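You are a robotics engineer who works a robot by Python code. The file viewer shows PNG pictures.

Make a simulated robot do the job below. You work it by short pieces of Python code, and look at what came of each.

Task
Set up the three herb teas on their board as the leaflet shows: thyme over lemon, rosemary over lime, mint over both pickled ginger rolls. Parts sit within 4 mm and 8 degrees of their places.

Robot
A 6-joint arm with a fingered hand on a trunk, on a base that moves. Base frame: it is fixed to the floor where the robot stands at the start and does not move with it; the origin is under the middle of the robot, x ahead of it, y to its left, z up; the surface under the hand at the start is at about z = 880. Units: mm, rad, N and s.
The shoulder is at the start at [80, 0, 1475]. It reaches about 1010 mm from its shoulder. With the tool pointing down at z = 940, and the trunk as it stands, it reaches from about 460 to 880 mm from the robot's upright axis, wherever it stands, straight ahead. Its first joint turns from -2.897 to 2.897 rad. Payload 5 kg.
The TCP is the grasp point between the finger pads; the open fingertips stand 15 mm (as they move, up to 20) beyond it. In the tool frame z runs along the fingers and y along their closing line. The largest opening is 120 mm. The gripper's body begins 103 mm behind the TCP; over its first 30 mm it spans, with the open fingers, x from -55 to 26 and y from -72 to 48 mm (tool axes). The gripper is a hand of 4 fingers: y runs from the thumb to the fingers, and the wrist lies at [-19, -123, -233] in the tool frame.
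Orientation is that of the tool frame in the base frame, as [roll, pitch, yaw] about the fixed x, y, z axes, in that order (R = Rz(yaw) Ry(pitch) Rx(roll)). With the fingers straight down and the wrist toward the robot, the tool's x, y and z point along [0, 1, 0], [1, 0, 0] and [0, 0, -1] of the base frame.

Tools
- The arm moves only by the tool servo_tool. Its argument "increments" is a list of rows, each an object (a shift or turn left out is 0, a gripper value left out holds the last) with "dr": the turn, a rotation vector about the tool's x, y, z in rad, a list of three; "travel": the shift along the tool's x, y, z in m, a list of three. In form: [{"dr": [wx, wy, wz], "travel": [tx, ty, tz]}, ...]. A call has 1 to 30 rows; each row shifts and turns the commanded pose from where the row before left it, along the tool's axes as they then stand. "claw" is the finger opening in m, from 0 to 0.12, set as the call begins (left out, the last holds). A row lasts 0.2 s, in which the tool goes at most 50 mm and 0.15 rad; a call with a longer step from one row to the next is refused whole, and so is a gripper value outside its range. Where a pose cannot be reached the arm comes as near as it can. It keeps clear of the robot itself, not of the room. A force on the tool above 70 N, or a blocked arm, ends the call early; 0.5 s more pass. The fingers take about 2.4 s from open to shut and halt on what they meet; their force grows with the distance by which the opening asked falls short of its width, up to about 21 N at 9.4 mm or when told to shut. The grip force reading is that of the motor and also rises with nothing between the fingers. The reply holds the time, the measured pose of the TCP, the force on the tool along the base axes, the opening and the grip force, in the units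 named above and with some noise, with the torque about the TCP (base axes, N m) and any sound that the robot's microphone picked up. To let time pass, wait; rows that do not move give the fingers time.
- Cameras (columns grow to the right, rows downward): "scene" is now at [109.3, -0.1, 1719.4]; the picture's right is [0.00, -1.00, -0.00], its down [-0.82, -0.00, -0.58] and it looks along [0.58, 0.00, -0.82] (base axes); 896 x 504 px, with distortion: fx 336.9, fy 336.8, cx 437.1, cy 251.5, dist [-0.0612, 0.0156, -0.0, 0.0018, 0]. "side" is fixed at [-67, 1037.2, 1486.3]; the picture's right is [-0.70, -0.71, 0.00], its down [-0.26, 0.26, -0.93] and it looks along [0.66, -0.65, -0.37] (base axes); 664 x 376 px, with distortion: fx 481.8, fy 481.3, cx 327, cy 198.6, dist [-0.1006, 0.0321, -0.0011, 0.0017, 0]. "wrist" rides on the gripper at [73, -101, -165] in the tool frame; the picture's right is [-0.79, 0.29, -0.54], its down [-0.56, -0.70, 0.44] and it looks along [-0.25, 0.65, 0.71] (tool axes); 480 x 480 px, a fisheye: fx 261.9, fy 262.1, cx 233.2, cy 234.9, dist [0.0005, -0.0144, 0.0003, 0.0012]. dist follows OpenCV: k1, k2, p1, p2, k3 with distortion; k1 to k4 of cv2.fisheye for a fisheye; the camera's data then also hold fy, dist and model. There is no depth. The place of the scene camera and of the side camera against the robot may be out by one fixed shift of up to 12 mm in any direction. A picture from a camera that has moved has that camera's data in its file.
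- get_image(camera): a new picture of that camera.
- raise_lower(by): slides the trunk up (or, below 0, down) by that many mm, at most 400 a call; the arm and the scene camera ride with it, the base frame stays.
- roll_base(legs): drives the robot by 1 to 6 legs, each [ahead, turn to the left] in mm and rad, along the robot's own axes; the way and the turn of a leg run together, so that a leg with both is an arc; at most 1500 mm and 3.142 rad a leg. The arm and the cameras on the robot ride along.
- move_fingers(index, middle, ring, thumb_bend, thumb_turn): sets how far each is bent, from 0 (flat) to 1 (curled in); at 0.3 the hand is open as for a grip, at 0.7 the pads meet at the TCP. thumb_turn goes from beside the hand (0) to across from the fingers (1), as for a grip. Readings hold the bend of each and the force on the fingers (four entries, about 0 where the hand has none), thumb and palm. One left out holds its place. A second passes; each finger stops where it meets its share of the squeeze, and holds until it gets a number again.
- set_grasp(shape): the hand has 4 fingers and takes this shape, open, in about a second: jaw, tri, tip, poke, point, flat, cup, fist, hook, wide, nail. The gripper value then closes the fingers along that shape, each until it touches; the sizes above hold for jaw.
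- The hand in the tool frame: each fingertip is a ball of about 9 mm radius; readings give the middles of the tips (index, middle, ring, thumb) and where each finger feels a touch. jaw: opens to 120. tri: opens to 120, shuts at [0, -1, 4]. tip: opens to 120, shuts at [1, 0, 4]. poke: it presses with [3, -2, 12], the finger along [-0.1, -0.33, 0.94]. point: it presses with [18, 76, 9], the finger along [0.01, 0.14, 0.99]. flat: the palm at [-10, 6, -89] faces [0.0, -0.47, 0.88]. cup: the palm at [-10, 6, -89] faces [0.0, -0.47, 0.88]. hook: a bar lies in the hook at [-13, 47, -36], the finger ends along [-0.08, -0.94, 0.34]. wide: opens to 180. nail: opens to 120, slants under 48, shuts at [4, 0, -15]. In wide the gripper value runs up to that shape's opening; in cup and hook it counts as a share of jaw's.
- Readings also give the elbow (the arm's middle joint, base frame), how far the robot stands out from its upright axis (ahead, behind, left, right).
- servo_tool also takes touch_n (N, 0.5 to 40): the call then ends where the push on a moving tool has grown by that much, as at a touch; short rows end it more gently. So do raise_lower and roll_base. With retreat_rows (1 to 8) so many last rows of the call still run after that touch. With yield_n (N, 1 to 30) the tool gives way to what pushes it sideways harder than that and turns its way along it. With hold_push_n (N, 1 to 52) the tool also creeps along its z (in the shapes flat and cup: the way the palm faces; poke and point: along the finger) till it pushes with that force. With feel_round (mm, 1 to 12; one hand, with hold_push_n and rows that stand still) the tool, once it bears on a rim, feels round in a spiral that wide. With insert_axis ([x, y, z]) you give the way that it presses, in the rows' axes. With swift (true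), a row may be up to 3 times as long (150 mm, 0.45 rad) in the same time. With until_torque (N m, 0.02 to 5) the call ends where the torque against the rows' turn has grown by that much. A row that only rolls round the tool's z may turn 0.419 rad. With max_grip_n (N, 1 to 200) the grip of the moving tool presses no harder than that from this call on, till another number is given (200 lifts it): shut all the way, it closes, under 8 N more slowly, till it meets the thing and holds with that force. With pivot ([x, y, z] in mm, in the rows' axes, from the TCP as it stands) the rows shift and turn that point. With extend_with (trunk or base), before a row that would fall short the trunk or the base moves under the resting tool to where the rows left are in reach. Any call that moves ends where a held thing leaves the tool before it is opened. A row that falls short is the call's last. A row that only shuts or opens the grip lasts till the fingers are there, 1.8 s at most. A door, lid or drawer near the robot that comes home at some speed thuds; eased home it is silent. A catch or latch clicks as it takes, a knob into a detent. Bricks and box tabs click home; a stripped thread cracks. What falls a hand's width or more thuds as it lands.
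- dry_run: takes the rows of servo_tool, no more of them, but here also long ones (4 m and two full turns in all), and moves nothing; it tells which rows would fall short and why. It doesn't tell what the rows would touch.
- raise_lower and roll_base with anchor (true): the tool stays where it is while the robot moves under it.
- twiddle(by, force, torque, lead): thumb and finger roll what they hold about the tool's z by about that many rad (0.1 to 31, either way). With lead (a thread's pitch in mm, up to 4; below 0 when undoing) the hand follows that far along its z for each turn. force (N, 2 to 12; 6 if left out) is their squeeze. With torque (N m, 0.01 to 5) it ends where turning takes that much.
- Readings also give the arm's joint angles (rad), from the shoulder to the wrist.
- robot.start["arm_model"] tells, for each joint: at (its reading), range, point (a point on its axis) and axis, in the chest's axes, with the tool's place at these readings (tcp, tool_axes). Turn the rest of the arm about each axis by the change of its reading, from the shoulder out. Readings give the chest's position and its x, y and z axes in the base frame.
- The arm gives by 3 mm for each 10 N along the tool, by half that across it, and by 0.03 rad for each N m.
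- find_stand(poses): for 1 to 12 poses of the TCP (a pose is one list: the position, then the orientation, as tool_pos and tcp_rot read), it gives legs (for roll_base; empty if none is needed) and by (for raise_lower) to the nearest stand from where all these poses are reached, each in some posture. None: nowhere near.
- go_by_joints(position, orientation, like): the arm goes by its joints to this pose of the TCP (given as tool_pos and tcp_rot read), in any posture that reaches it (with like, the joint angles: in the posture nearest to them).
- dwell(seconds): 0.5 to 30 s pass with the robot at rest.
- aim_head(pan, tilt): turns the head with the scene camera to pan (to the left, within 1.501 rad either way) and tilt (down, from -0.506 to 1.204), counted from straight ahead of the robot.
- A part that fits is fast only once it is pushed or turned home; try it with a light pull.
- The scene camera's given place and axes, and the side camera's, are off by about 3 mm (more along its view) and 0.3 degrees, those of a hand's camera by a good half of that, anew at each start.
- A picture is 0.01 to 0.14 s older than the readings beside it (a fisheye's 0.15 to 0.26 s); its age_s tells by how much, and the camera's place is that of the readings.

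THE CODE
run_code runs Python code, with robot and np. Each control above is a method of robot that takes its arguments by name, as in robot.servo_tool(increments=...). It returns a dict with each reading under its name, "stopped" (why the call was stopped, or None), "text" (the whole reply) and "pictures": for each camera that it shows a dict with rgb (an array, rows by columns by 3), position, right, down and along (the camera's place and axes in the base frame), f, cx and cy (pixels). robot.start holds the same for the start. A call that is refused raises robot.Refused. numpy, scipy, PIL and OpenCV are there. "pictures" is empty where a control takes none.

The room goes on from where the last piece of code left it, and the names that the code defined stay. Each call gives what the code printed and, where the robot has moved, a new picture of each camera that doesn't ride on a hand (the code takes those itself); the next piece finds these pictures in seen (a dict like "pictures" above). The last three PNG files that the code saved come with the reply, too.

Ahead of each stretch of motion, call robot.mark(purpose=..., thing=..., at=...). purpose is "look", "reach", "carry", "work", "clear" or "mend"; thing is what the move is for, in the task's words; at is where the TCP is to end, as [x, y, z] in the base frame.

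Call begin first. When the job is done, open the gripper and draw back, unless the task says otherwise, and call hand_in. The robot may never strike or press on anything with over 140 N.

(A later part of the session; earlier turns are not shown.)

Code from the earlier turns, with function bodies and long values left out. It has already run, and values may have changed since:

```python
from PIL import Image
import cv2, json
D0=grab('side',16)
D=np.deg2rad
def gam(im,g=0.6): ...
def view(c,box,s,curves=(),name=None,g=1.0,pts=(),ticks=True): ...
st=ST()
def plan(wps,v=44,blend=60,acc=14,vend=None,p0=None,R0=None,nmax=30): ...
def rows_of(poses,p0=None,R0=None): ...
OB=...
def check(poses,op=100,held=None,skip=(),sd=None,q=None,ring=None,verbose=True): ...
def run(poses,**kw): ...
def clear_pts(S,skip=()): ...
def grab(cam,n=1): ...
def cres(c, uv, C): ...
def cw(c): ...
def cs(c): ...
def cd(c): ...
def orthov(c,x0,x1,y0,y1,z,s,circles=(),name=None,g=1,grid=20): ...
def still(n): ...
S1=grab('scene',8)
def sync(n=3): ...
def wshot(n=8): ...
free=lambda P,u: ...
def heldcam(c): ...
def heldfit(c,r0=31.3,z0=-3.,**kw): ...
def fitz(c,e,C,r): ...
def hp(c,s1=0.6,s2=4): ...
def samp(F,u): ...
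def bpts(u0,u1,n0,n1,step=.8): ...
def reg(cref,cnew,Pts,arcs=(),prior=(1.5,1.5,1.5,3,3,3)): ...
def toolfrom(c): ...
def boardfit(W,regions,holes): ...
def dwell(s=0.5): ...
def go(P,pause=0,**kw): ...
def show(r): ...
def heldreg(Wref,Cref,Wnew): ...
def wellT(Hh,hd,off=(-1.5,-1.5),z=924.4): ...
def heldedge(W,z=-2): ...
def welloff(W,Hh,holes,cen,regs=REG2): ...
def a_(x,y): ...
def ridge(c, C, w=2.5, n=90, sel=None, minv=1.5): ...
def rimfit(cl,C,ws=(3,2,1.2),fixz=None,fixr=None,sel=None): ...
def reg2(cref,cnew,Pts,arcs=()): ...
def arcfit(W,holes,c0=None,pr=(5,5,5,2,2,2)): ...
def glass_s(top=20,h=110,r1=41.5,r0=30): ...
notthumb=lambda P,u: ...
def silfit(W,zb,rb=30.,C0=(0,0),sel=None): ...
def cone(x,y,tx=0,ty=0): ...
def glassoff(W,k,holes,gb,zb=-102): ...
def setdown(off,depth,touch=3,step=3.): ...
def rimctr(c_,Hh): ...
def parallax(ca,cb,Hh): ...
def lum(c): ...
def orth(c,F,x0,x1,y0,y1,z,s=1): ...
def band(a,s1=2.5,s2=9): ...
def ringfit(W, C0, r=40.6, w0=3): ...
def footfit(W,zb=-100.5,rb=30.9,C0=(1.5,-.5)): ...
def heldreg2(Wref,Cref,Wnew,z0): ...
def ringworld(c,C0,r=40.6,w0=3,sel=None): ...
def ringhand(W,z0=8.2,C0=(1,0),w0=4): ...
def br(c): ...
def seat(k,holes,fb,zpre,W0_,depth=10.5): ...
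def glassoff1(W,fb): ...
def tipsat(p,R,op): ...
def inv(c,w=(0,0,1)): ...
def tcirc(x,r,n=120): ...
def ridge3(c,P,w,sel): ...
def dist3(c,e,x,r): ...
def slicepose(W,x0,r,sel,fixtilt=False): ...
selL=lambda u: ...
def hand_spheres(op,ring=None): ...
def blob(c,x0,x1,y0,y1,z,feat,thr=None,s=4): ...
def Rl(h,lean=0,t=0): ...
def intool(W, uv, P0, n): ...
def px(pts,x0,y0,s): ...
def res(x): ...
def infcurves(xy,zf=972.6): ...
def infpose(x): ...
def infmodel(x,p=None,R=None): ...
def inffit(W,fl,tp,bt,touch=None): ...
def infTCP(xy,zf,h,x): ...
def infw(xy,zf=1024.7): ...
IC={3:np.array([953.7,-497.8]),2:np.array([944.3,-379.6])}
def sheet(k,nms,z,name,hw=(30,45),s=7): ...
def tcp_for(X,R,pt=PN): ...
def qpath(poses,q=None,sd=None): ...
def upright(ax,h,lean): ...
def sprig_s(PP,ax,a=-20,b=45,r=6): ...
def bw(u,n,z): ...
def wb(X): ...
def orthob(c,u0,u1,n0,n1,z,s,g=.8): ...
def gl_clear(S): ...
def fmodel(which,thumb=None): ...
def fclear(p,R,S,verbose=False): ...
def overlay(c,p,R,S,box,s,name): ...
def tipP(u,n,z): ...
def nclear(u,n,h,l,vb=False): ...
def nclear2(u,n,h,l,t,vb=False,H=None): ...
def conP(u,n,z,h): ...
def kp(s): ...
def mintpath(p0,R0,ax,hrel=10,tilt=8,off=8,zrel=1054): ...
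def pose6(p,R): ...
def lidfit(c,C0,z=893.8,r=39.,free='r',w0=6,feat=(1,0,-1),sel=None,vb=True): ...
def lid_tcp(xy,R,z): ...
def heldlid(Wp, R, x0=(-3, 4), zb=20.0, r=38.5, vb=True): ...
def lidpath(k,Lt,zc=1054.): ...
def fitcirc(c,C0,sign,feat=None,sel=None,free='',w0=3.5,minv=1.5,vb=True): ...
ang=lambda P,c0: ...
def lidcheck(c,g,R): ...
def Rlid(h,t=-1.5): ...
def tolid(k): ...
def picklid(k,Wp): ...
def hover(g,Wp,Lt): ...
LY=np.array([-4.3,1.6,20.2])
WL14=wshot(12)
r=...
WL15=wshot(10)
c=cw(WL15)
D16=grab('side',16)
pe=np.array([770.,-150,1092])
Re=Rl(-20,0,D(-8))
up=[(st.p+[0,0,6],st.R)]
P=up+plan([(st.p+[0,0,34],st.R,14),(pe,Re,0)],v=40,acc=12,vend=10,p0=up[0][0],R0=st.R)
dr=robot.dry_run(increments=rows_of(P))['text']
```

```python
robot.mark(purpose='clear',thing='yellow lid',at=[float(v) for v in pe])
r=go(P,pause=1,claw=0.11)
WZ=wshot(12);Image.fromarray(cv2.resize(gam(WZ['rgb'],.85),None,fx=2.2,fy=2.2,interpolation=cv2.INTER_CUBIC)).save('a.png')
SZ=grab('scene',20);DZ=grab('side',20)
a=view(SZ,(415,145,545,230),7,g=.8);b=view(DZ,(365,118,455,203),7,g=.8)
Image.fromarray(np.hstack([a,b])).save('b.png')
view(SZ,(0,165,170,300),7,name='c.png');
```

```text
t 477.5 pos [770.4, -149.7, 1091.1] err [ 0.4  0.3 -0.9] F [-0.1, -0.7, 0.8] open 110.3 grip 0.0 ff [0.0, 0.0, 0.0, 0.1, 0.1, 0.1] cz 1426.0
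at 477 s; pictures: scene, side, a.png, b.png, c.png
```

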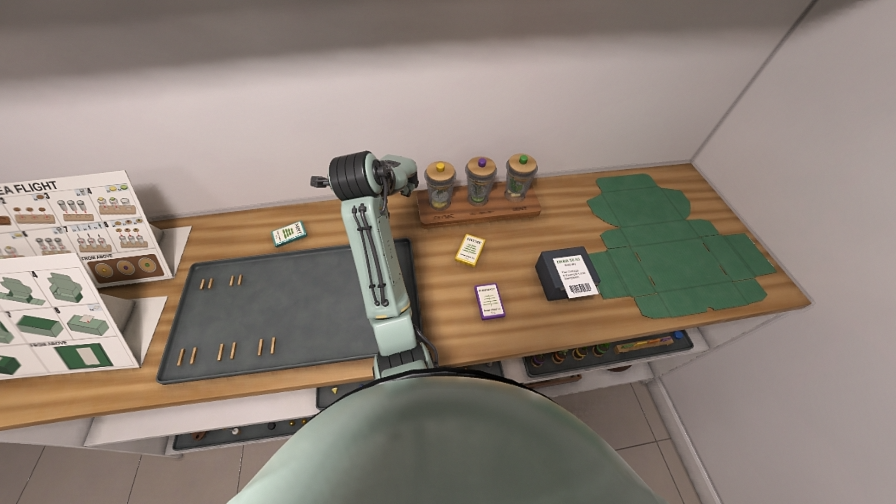

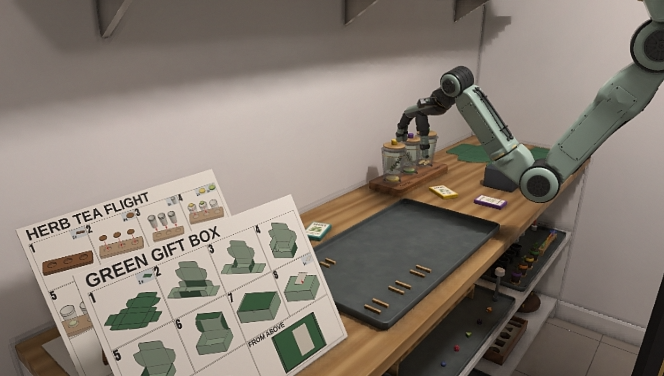

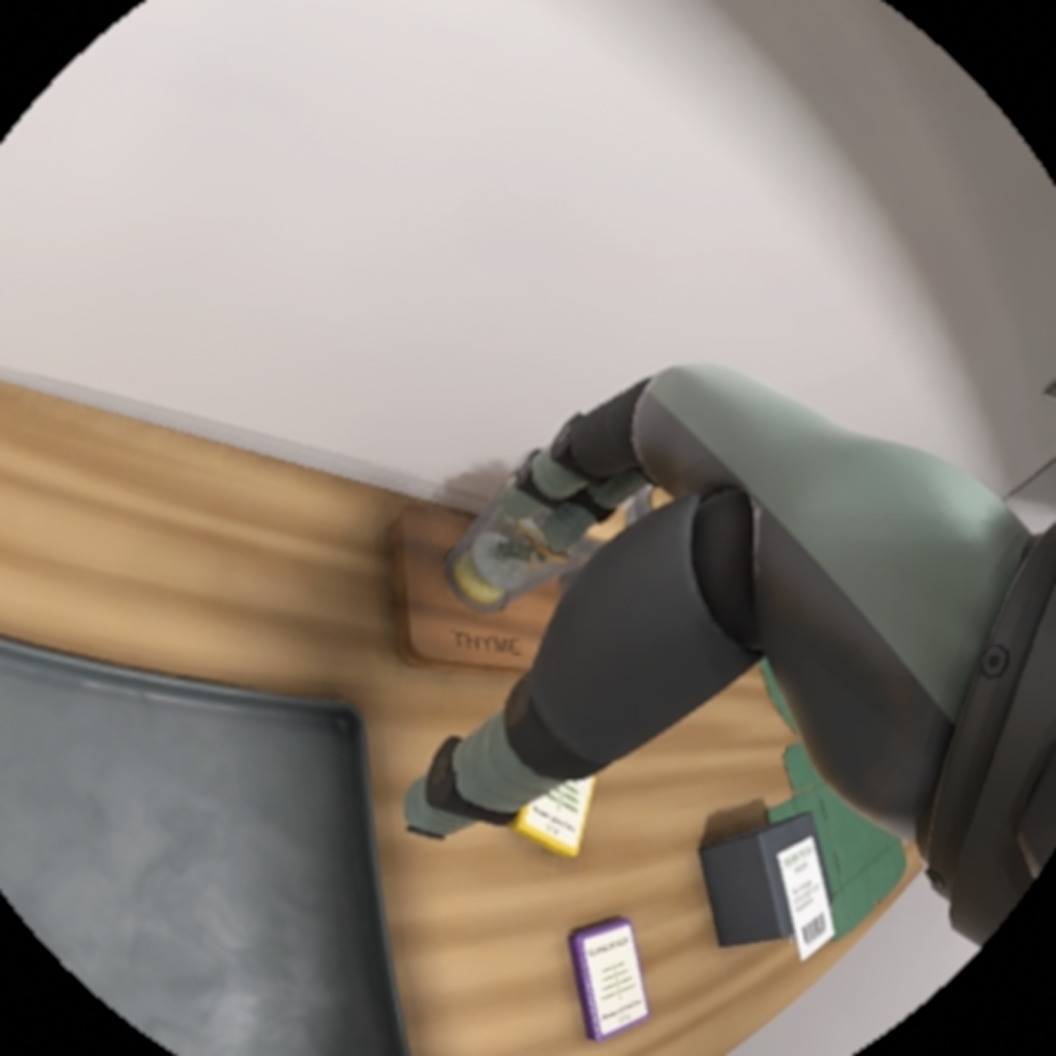

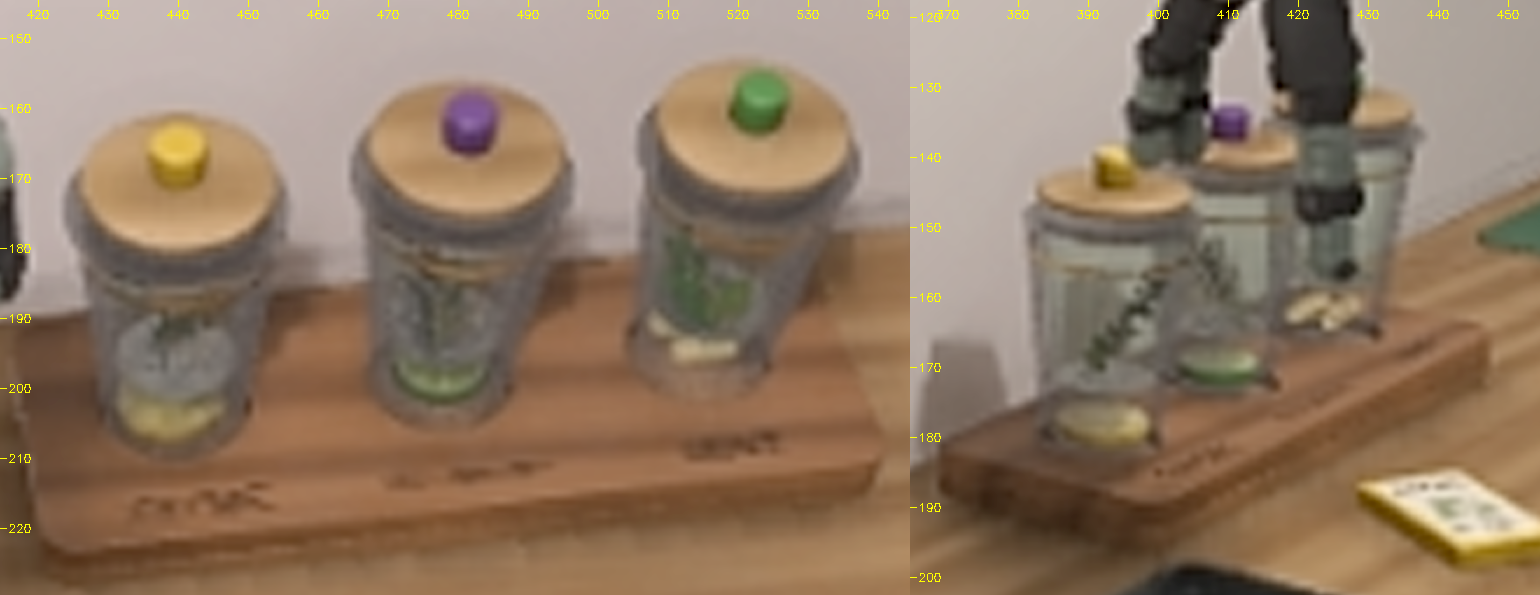

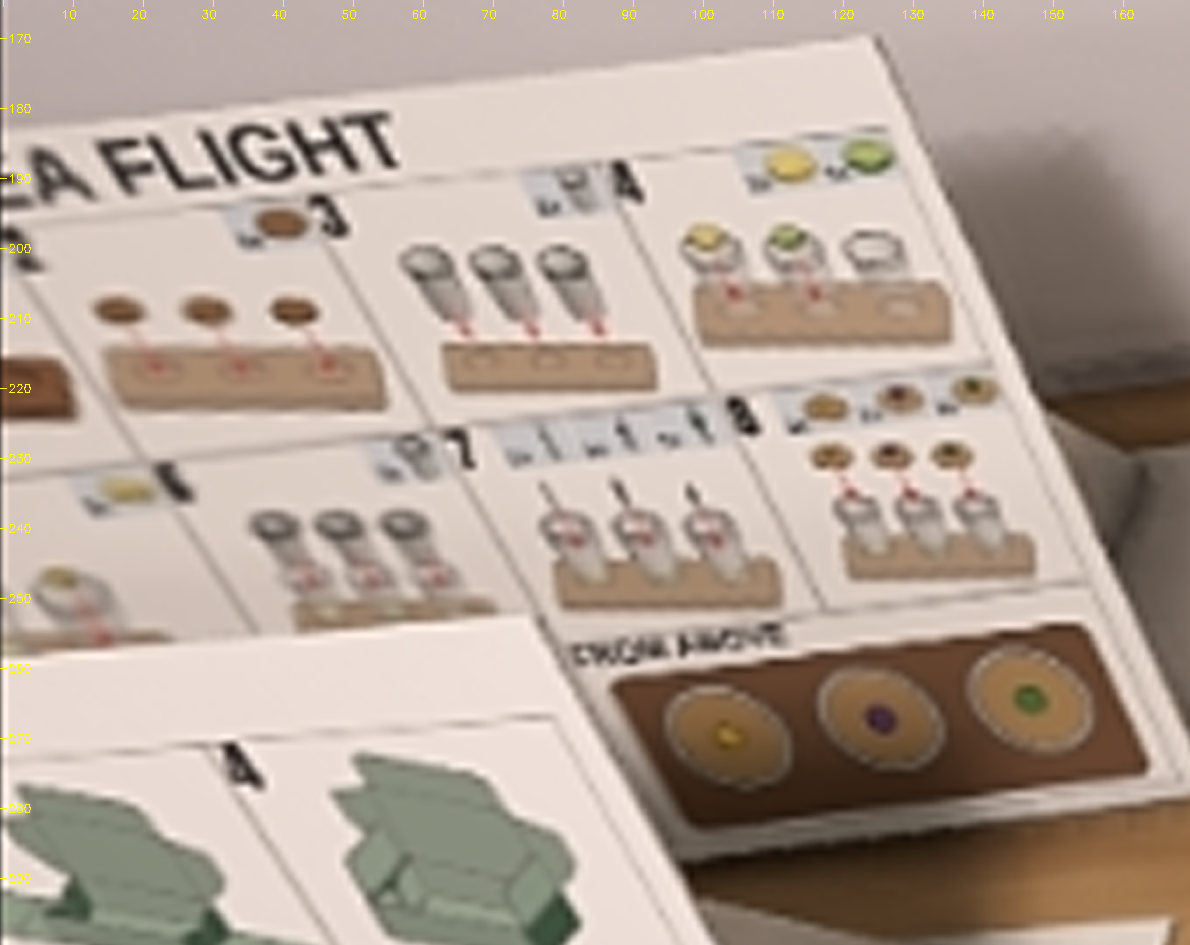

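```python
c=cs(SZ);GCs={1:(928.7,-261.8),2:(942.6,-379.6),3:(955.2,-497.8)};res=[]
for g in(1,2,3):
    C,e=lidfit(c,IC[g],z=1036.5,r=39,free='r',w0=2.5,vb=False);res.append(C[:2]-GCs[g])
    print(g,'lid',C.round(1),'minus glass place',(C[:2]-GCs[g]).round(1),'rim residual px %.2f'%np.median(np.abs(cres(c,e,C))))
print('spread about the common camera offset',(np.array(res)-np.mean(res,0)).round(1).tolist())
Image.fromarray(np.vstack([cv2.resize(D0['rgb'],None,fx=1.7,fy=1.7,interpolation=cv2.INTER_CUBIC),cv2.resize(DZ['rgb'],None,fx=1.7,fy=1.7,interpolation=cv2.INTER_CUBIC)])).save('a.png')
a=orthov(cs(S1),450,1050,-800,150,892,1.1,grid=100);b=orthov(c,450,1050,-800,150,892,1.1,grid=100)
Image.fromarray(np.vstack([a,b])).save('b.png')
```

```text
1 lid [ 929.3 -263.5 1036.5   38.9] minus glass place [ 0.6 -1.7] rim residual px 0.20
2 lid [ 945.9 -379.2 1036.5   39.2] minus glass place [3.3 0.4] rim residual px 0.20
3 lid [ 955.  -496.5 1036.5   39.3] minus glass place [-0.2  1.3] rim residual px 0.21
spread about the common camera offset [[-0.6, -1.7], [2.0, 0.4], [-1.4, 1.3]]
at 477 s; pictures: a.png, b.png
```

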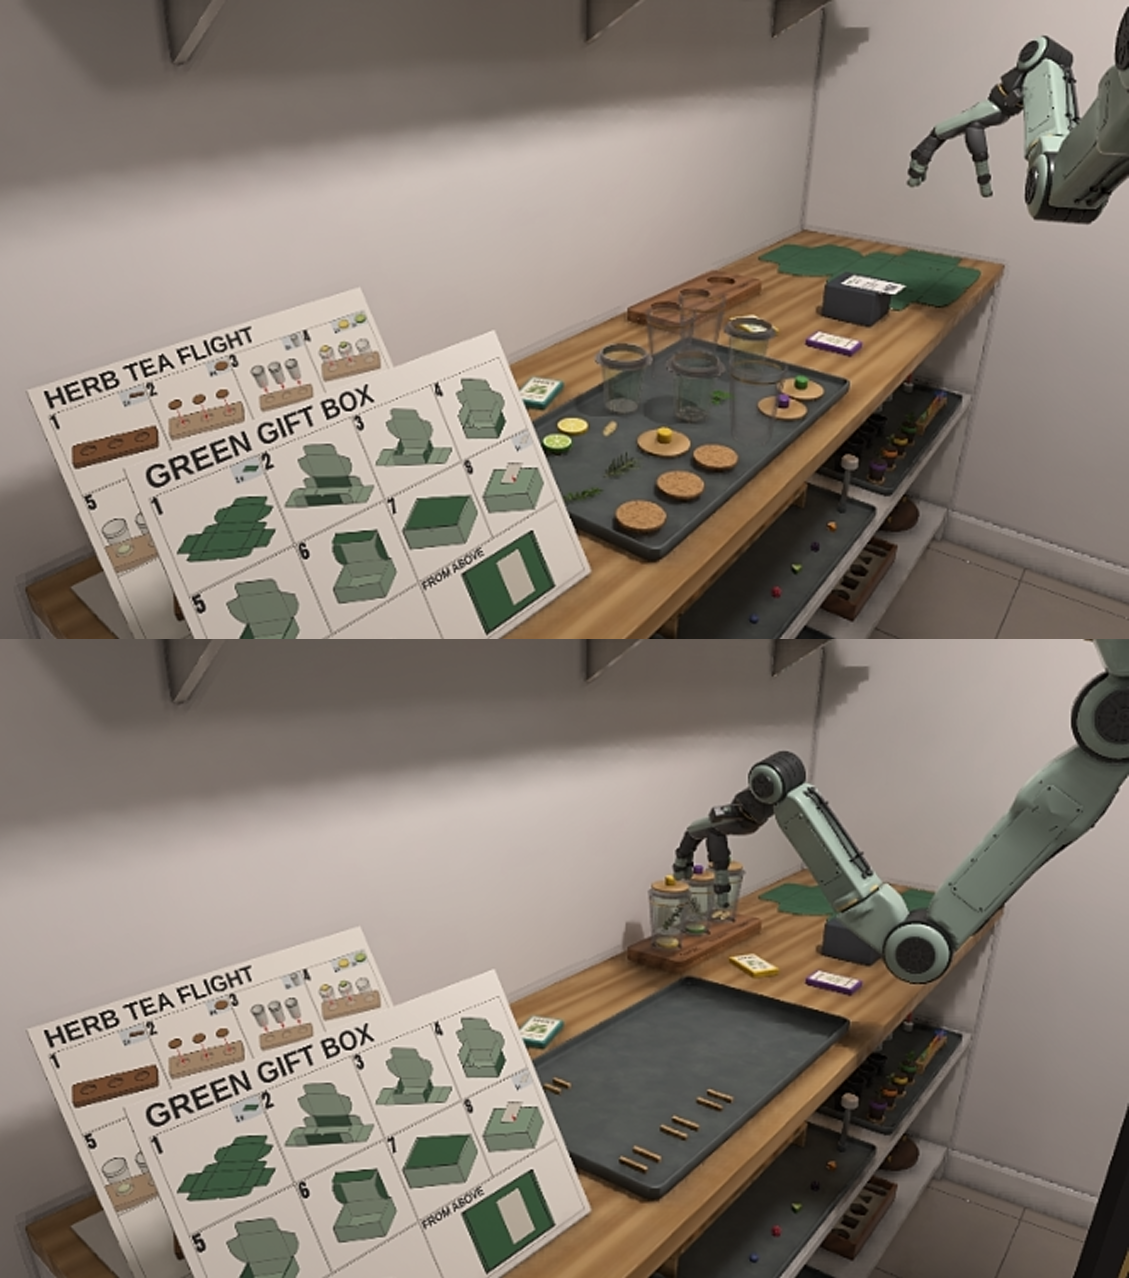

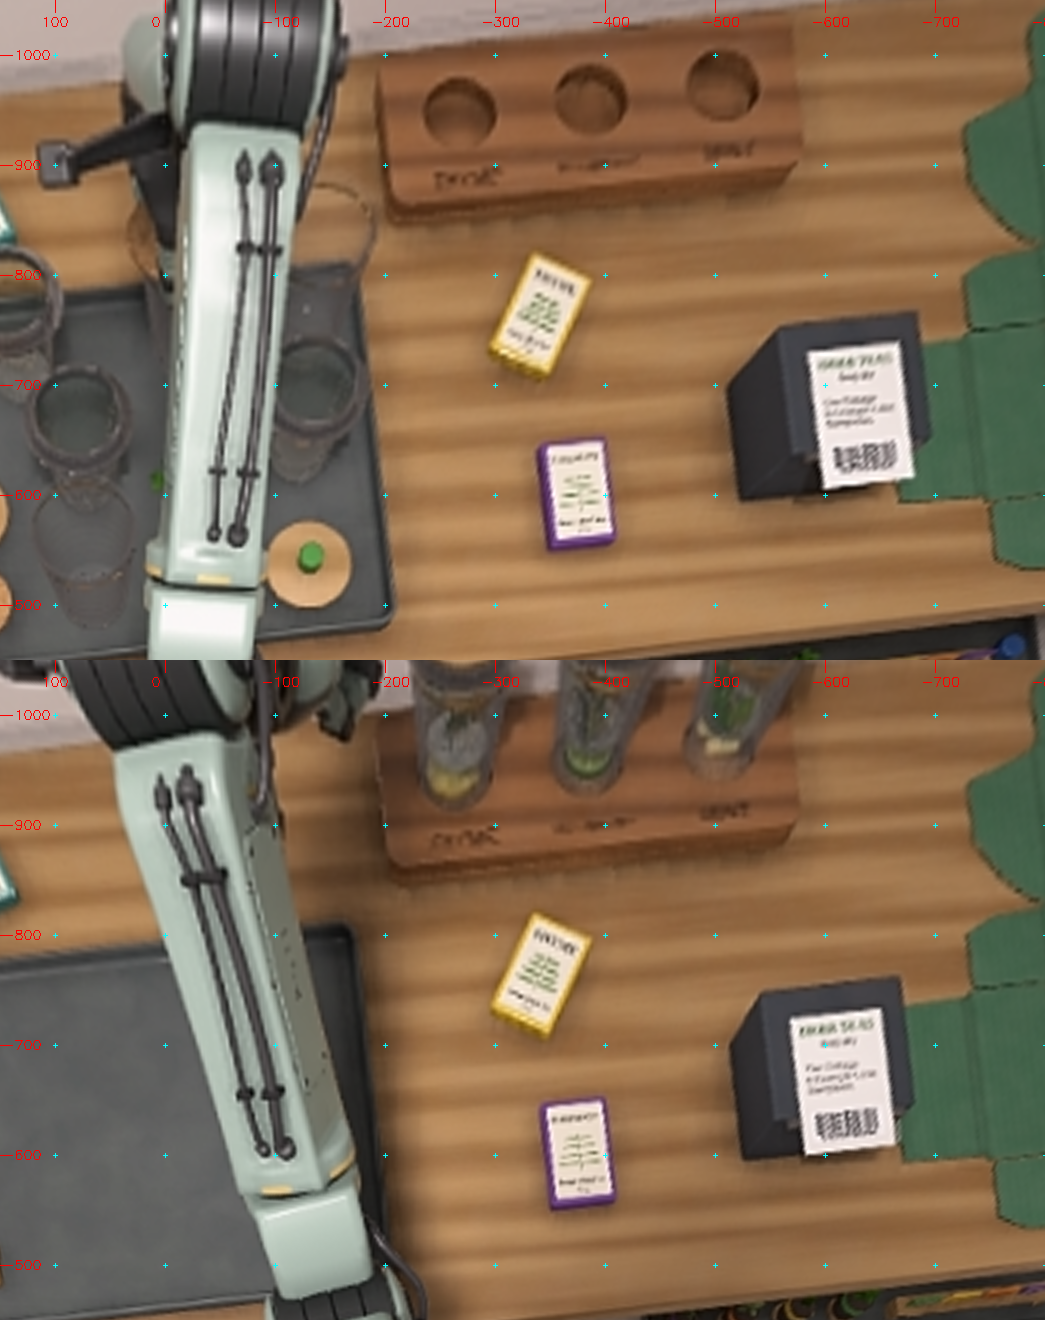

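Request:
hand_in()

```text
Handed in.
```

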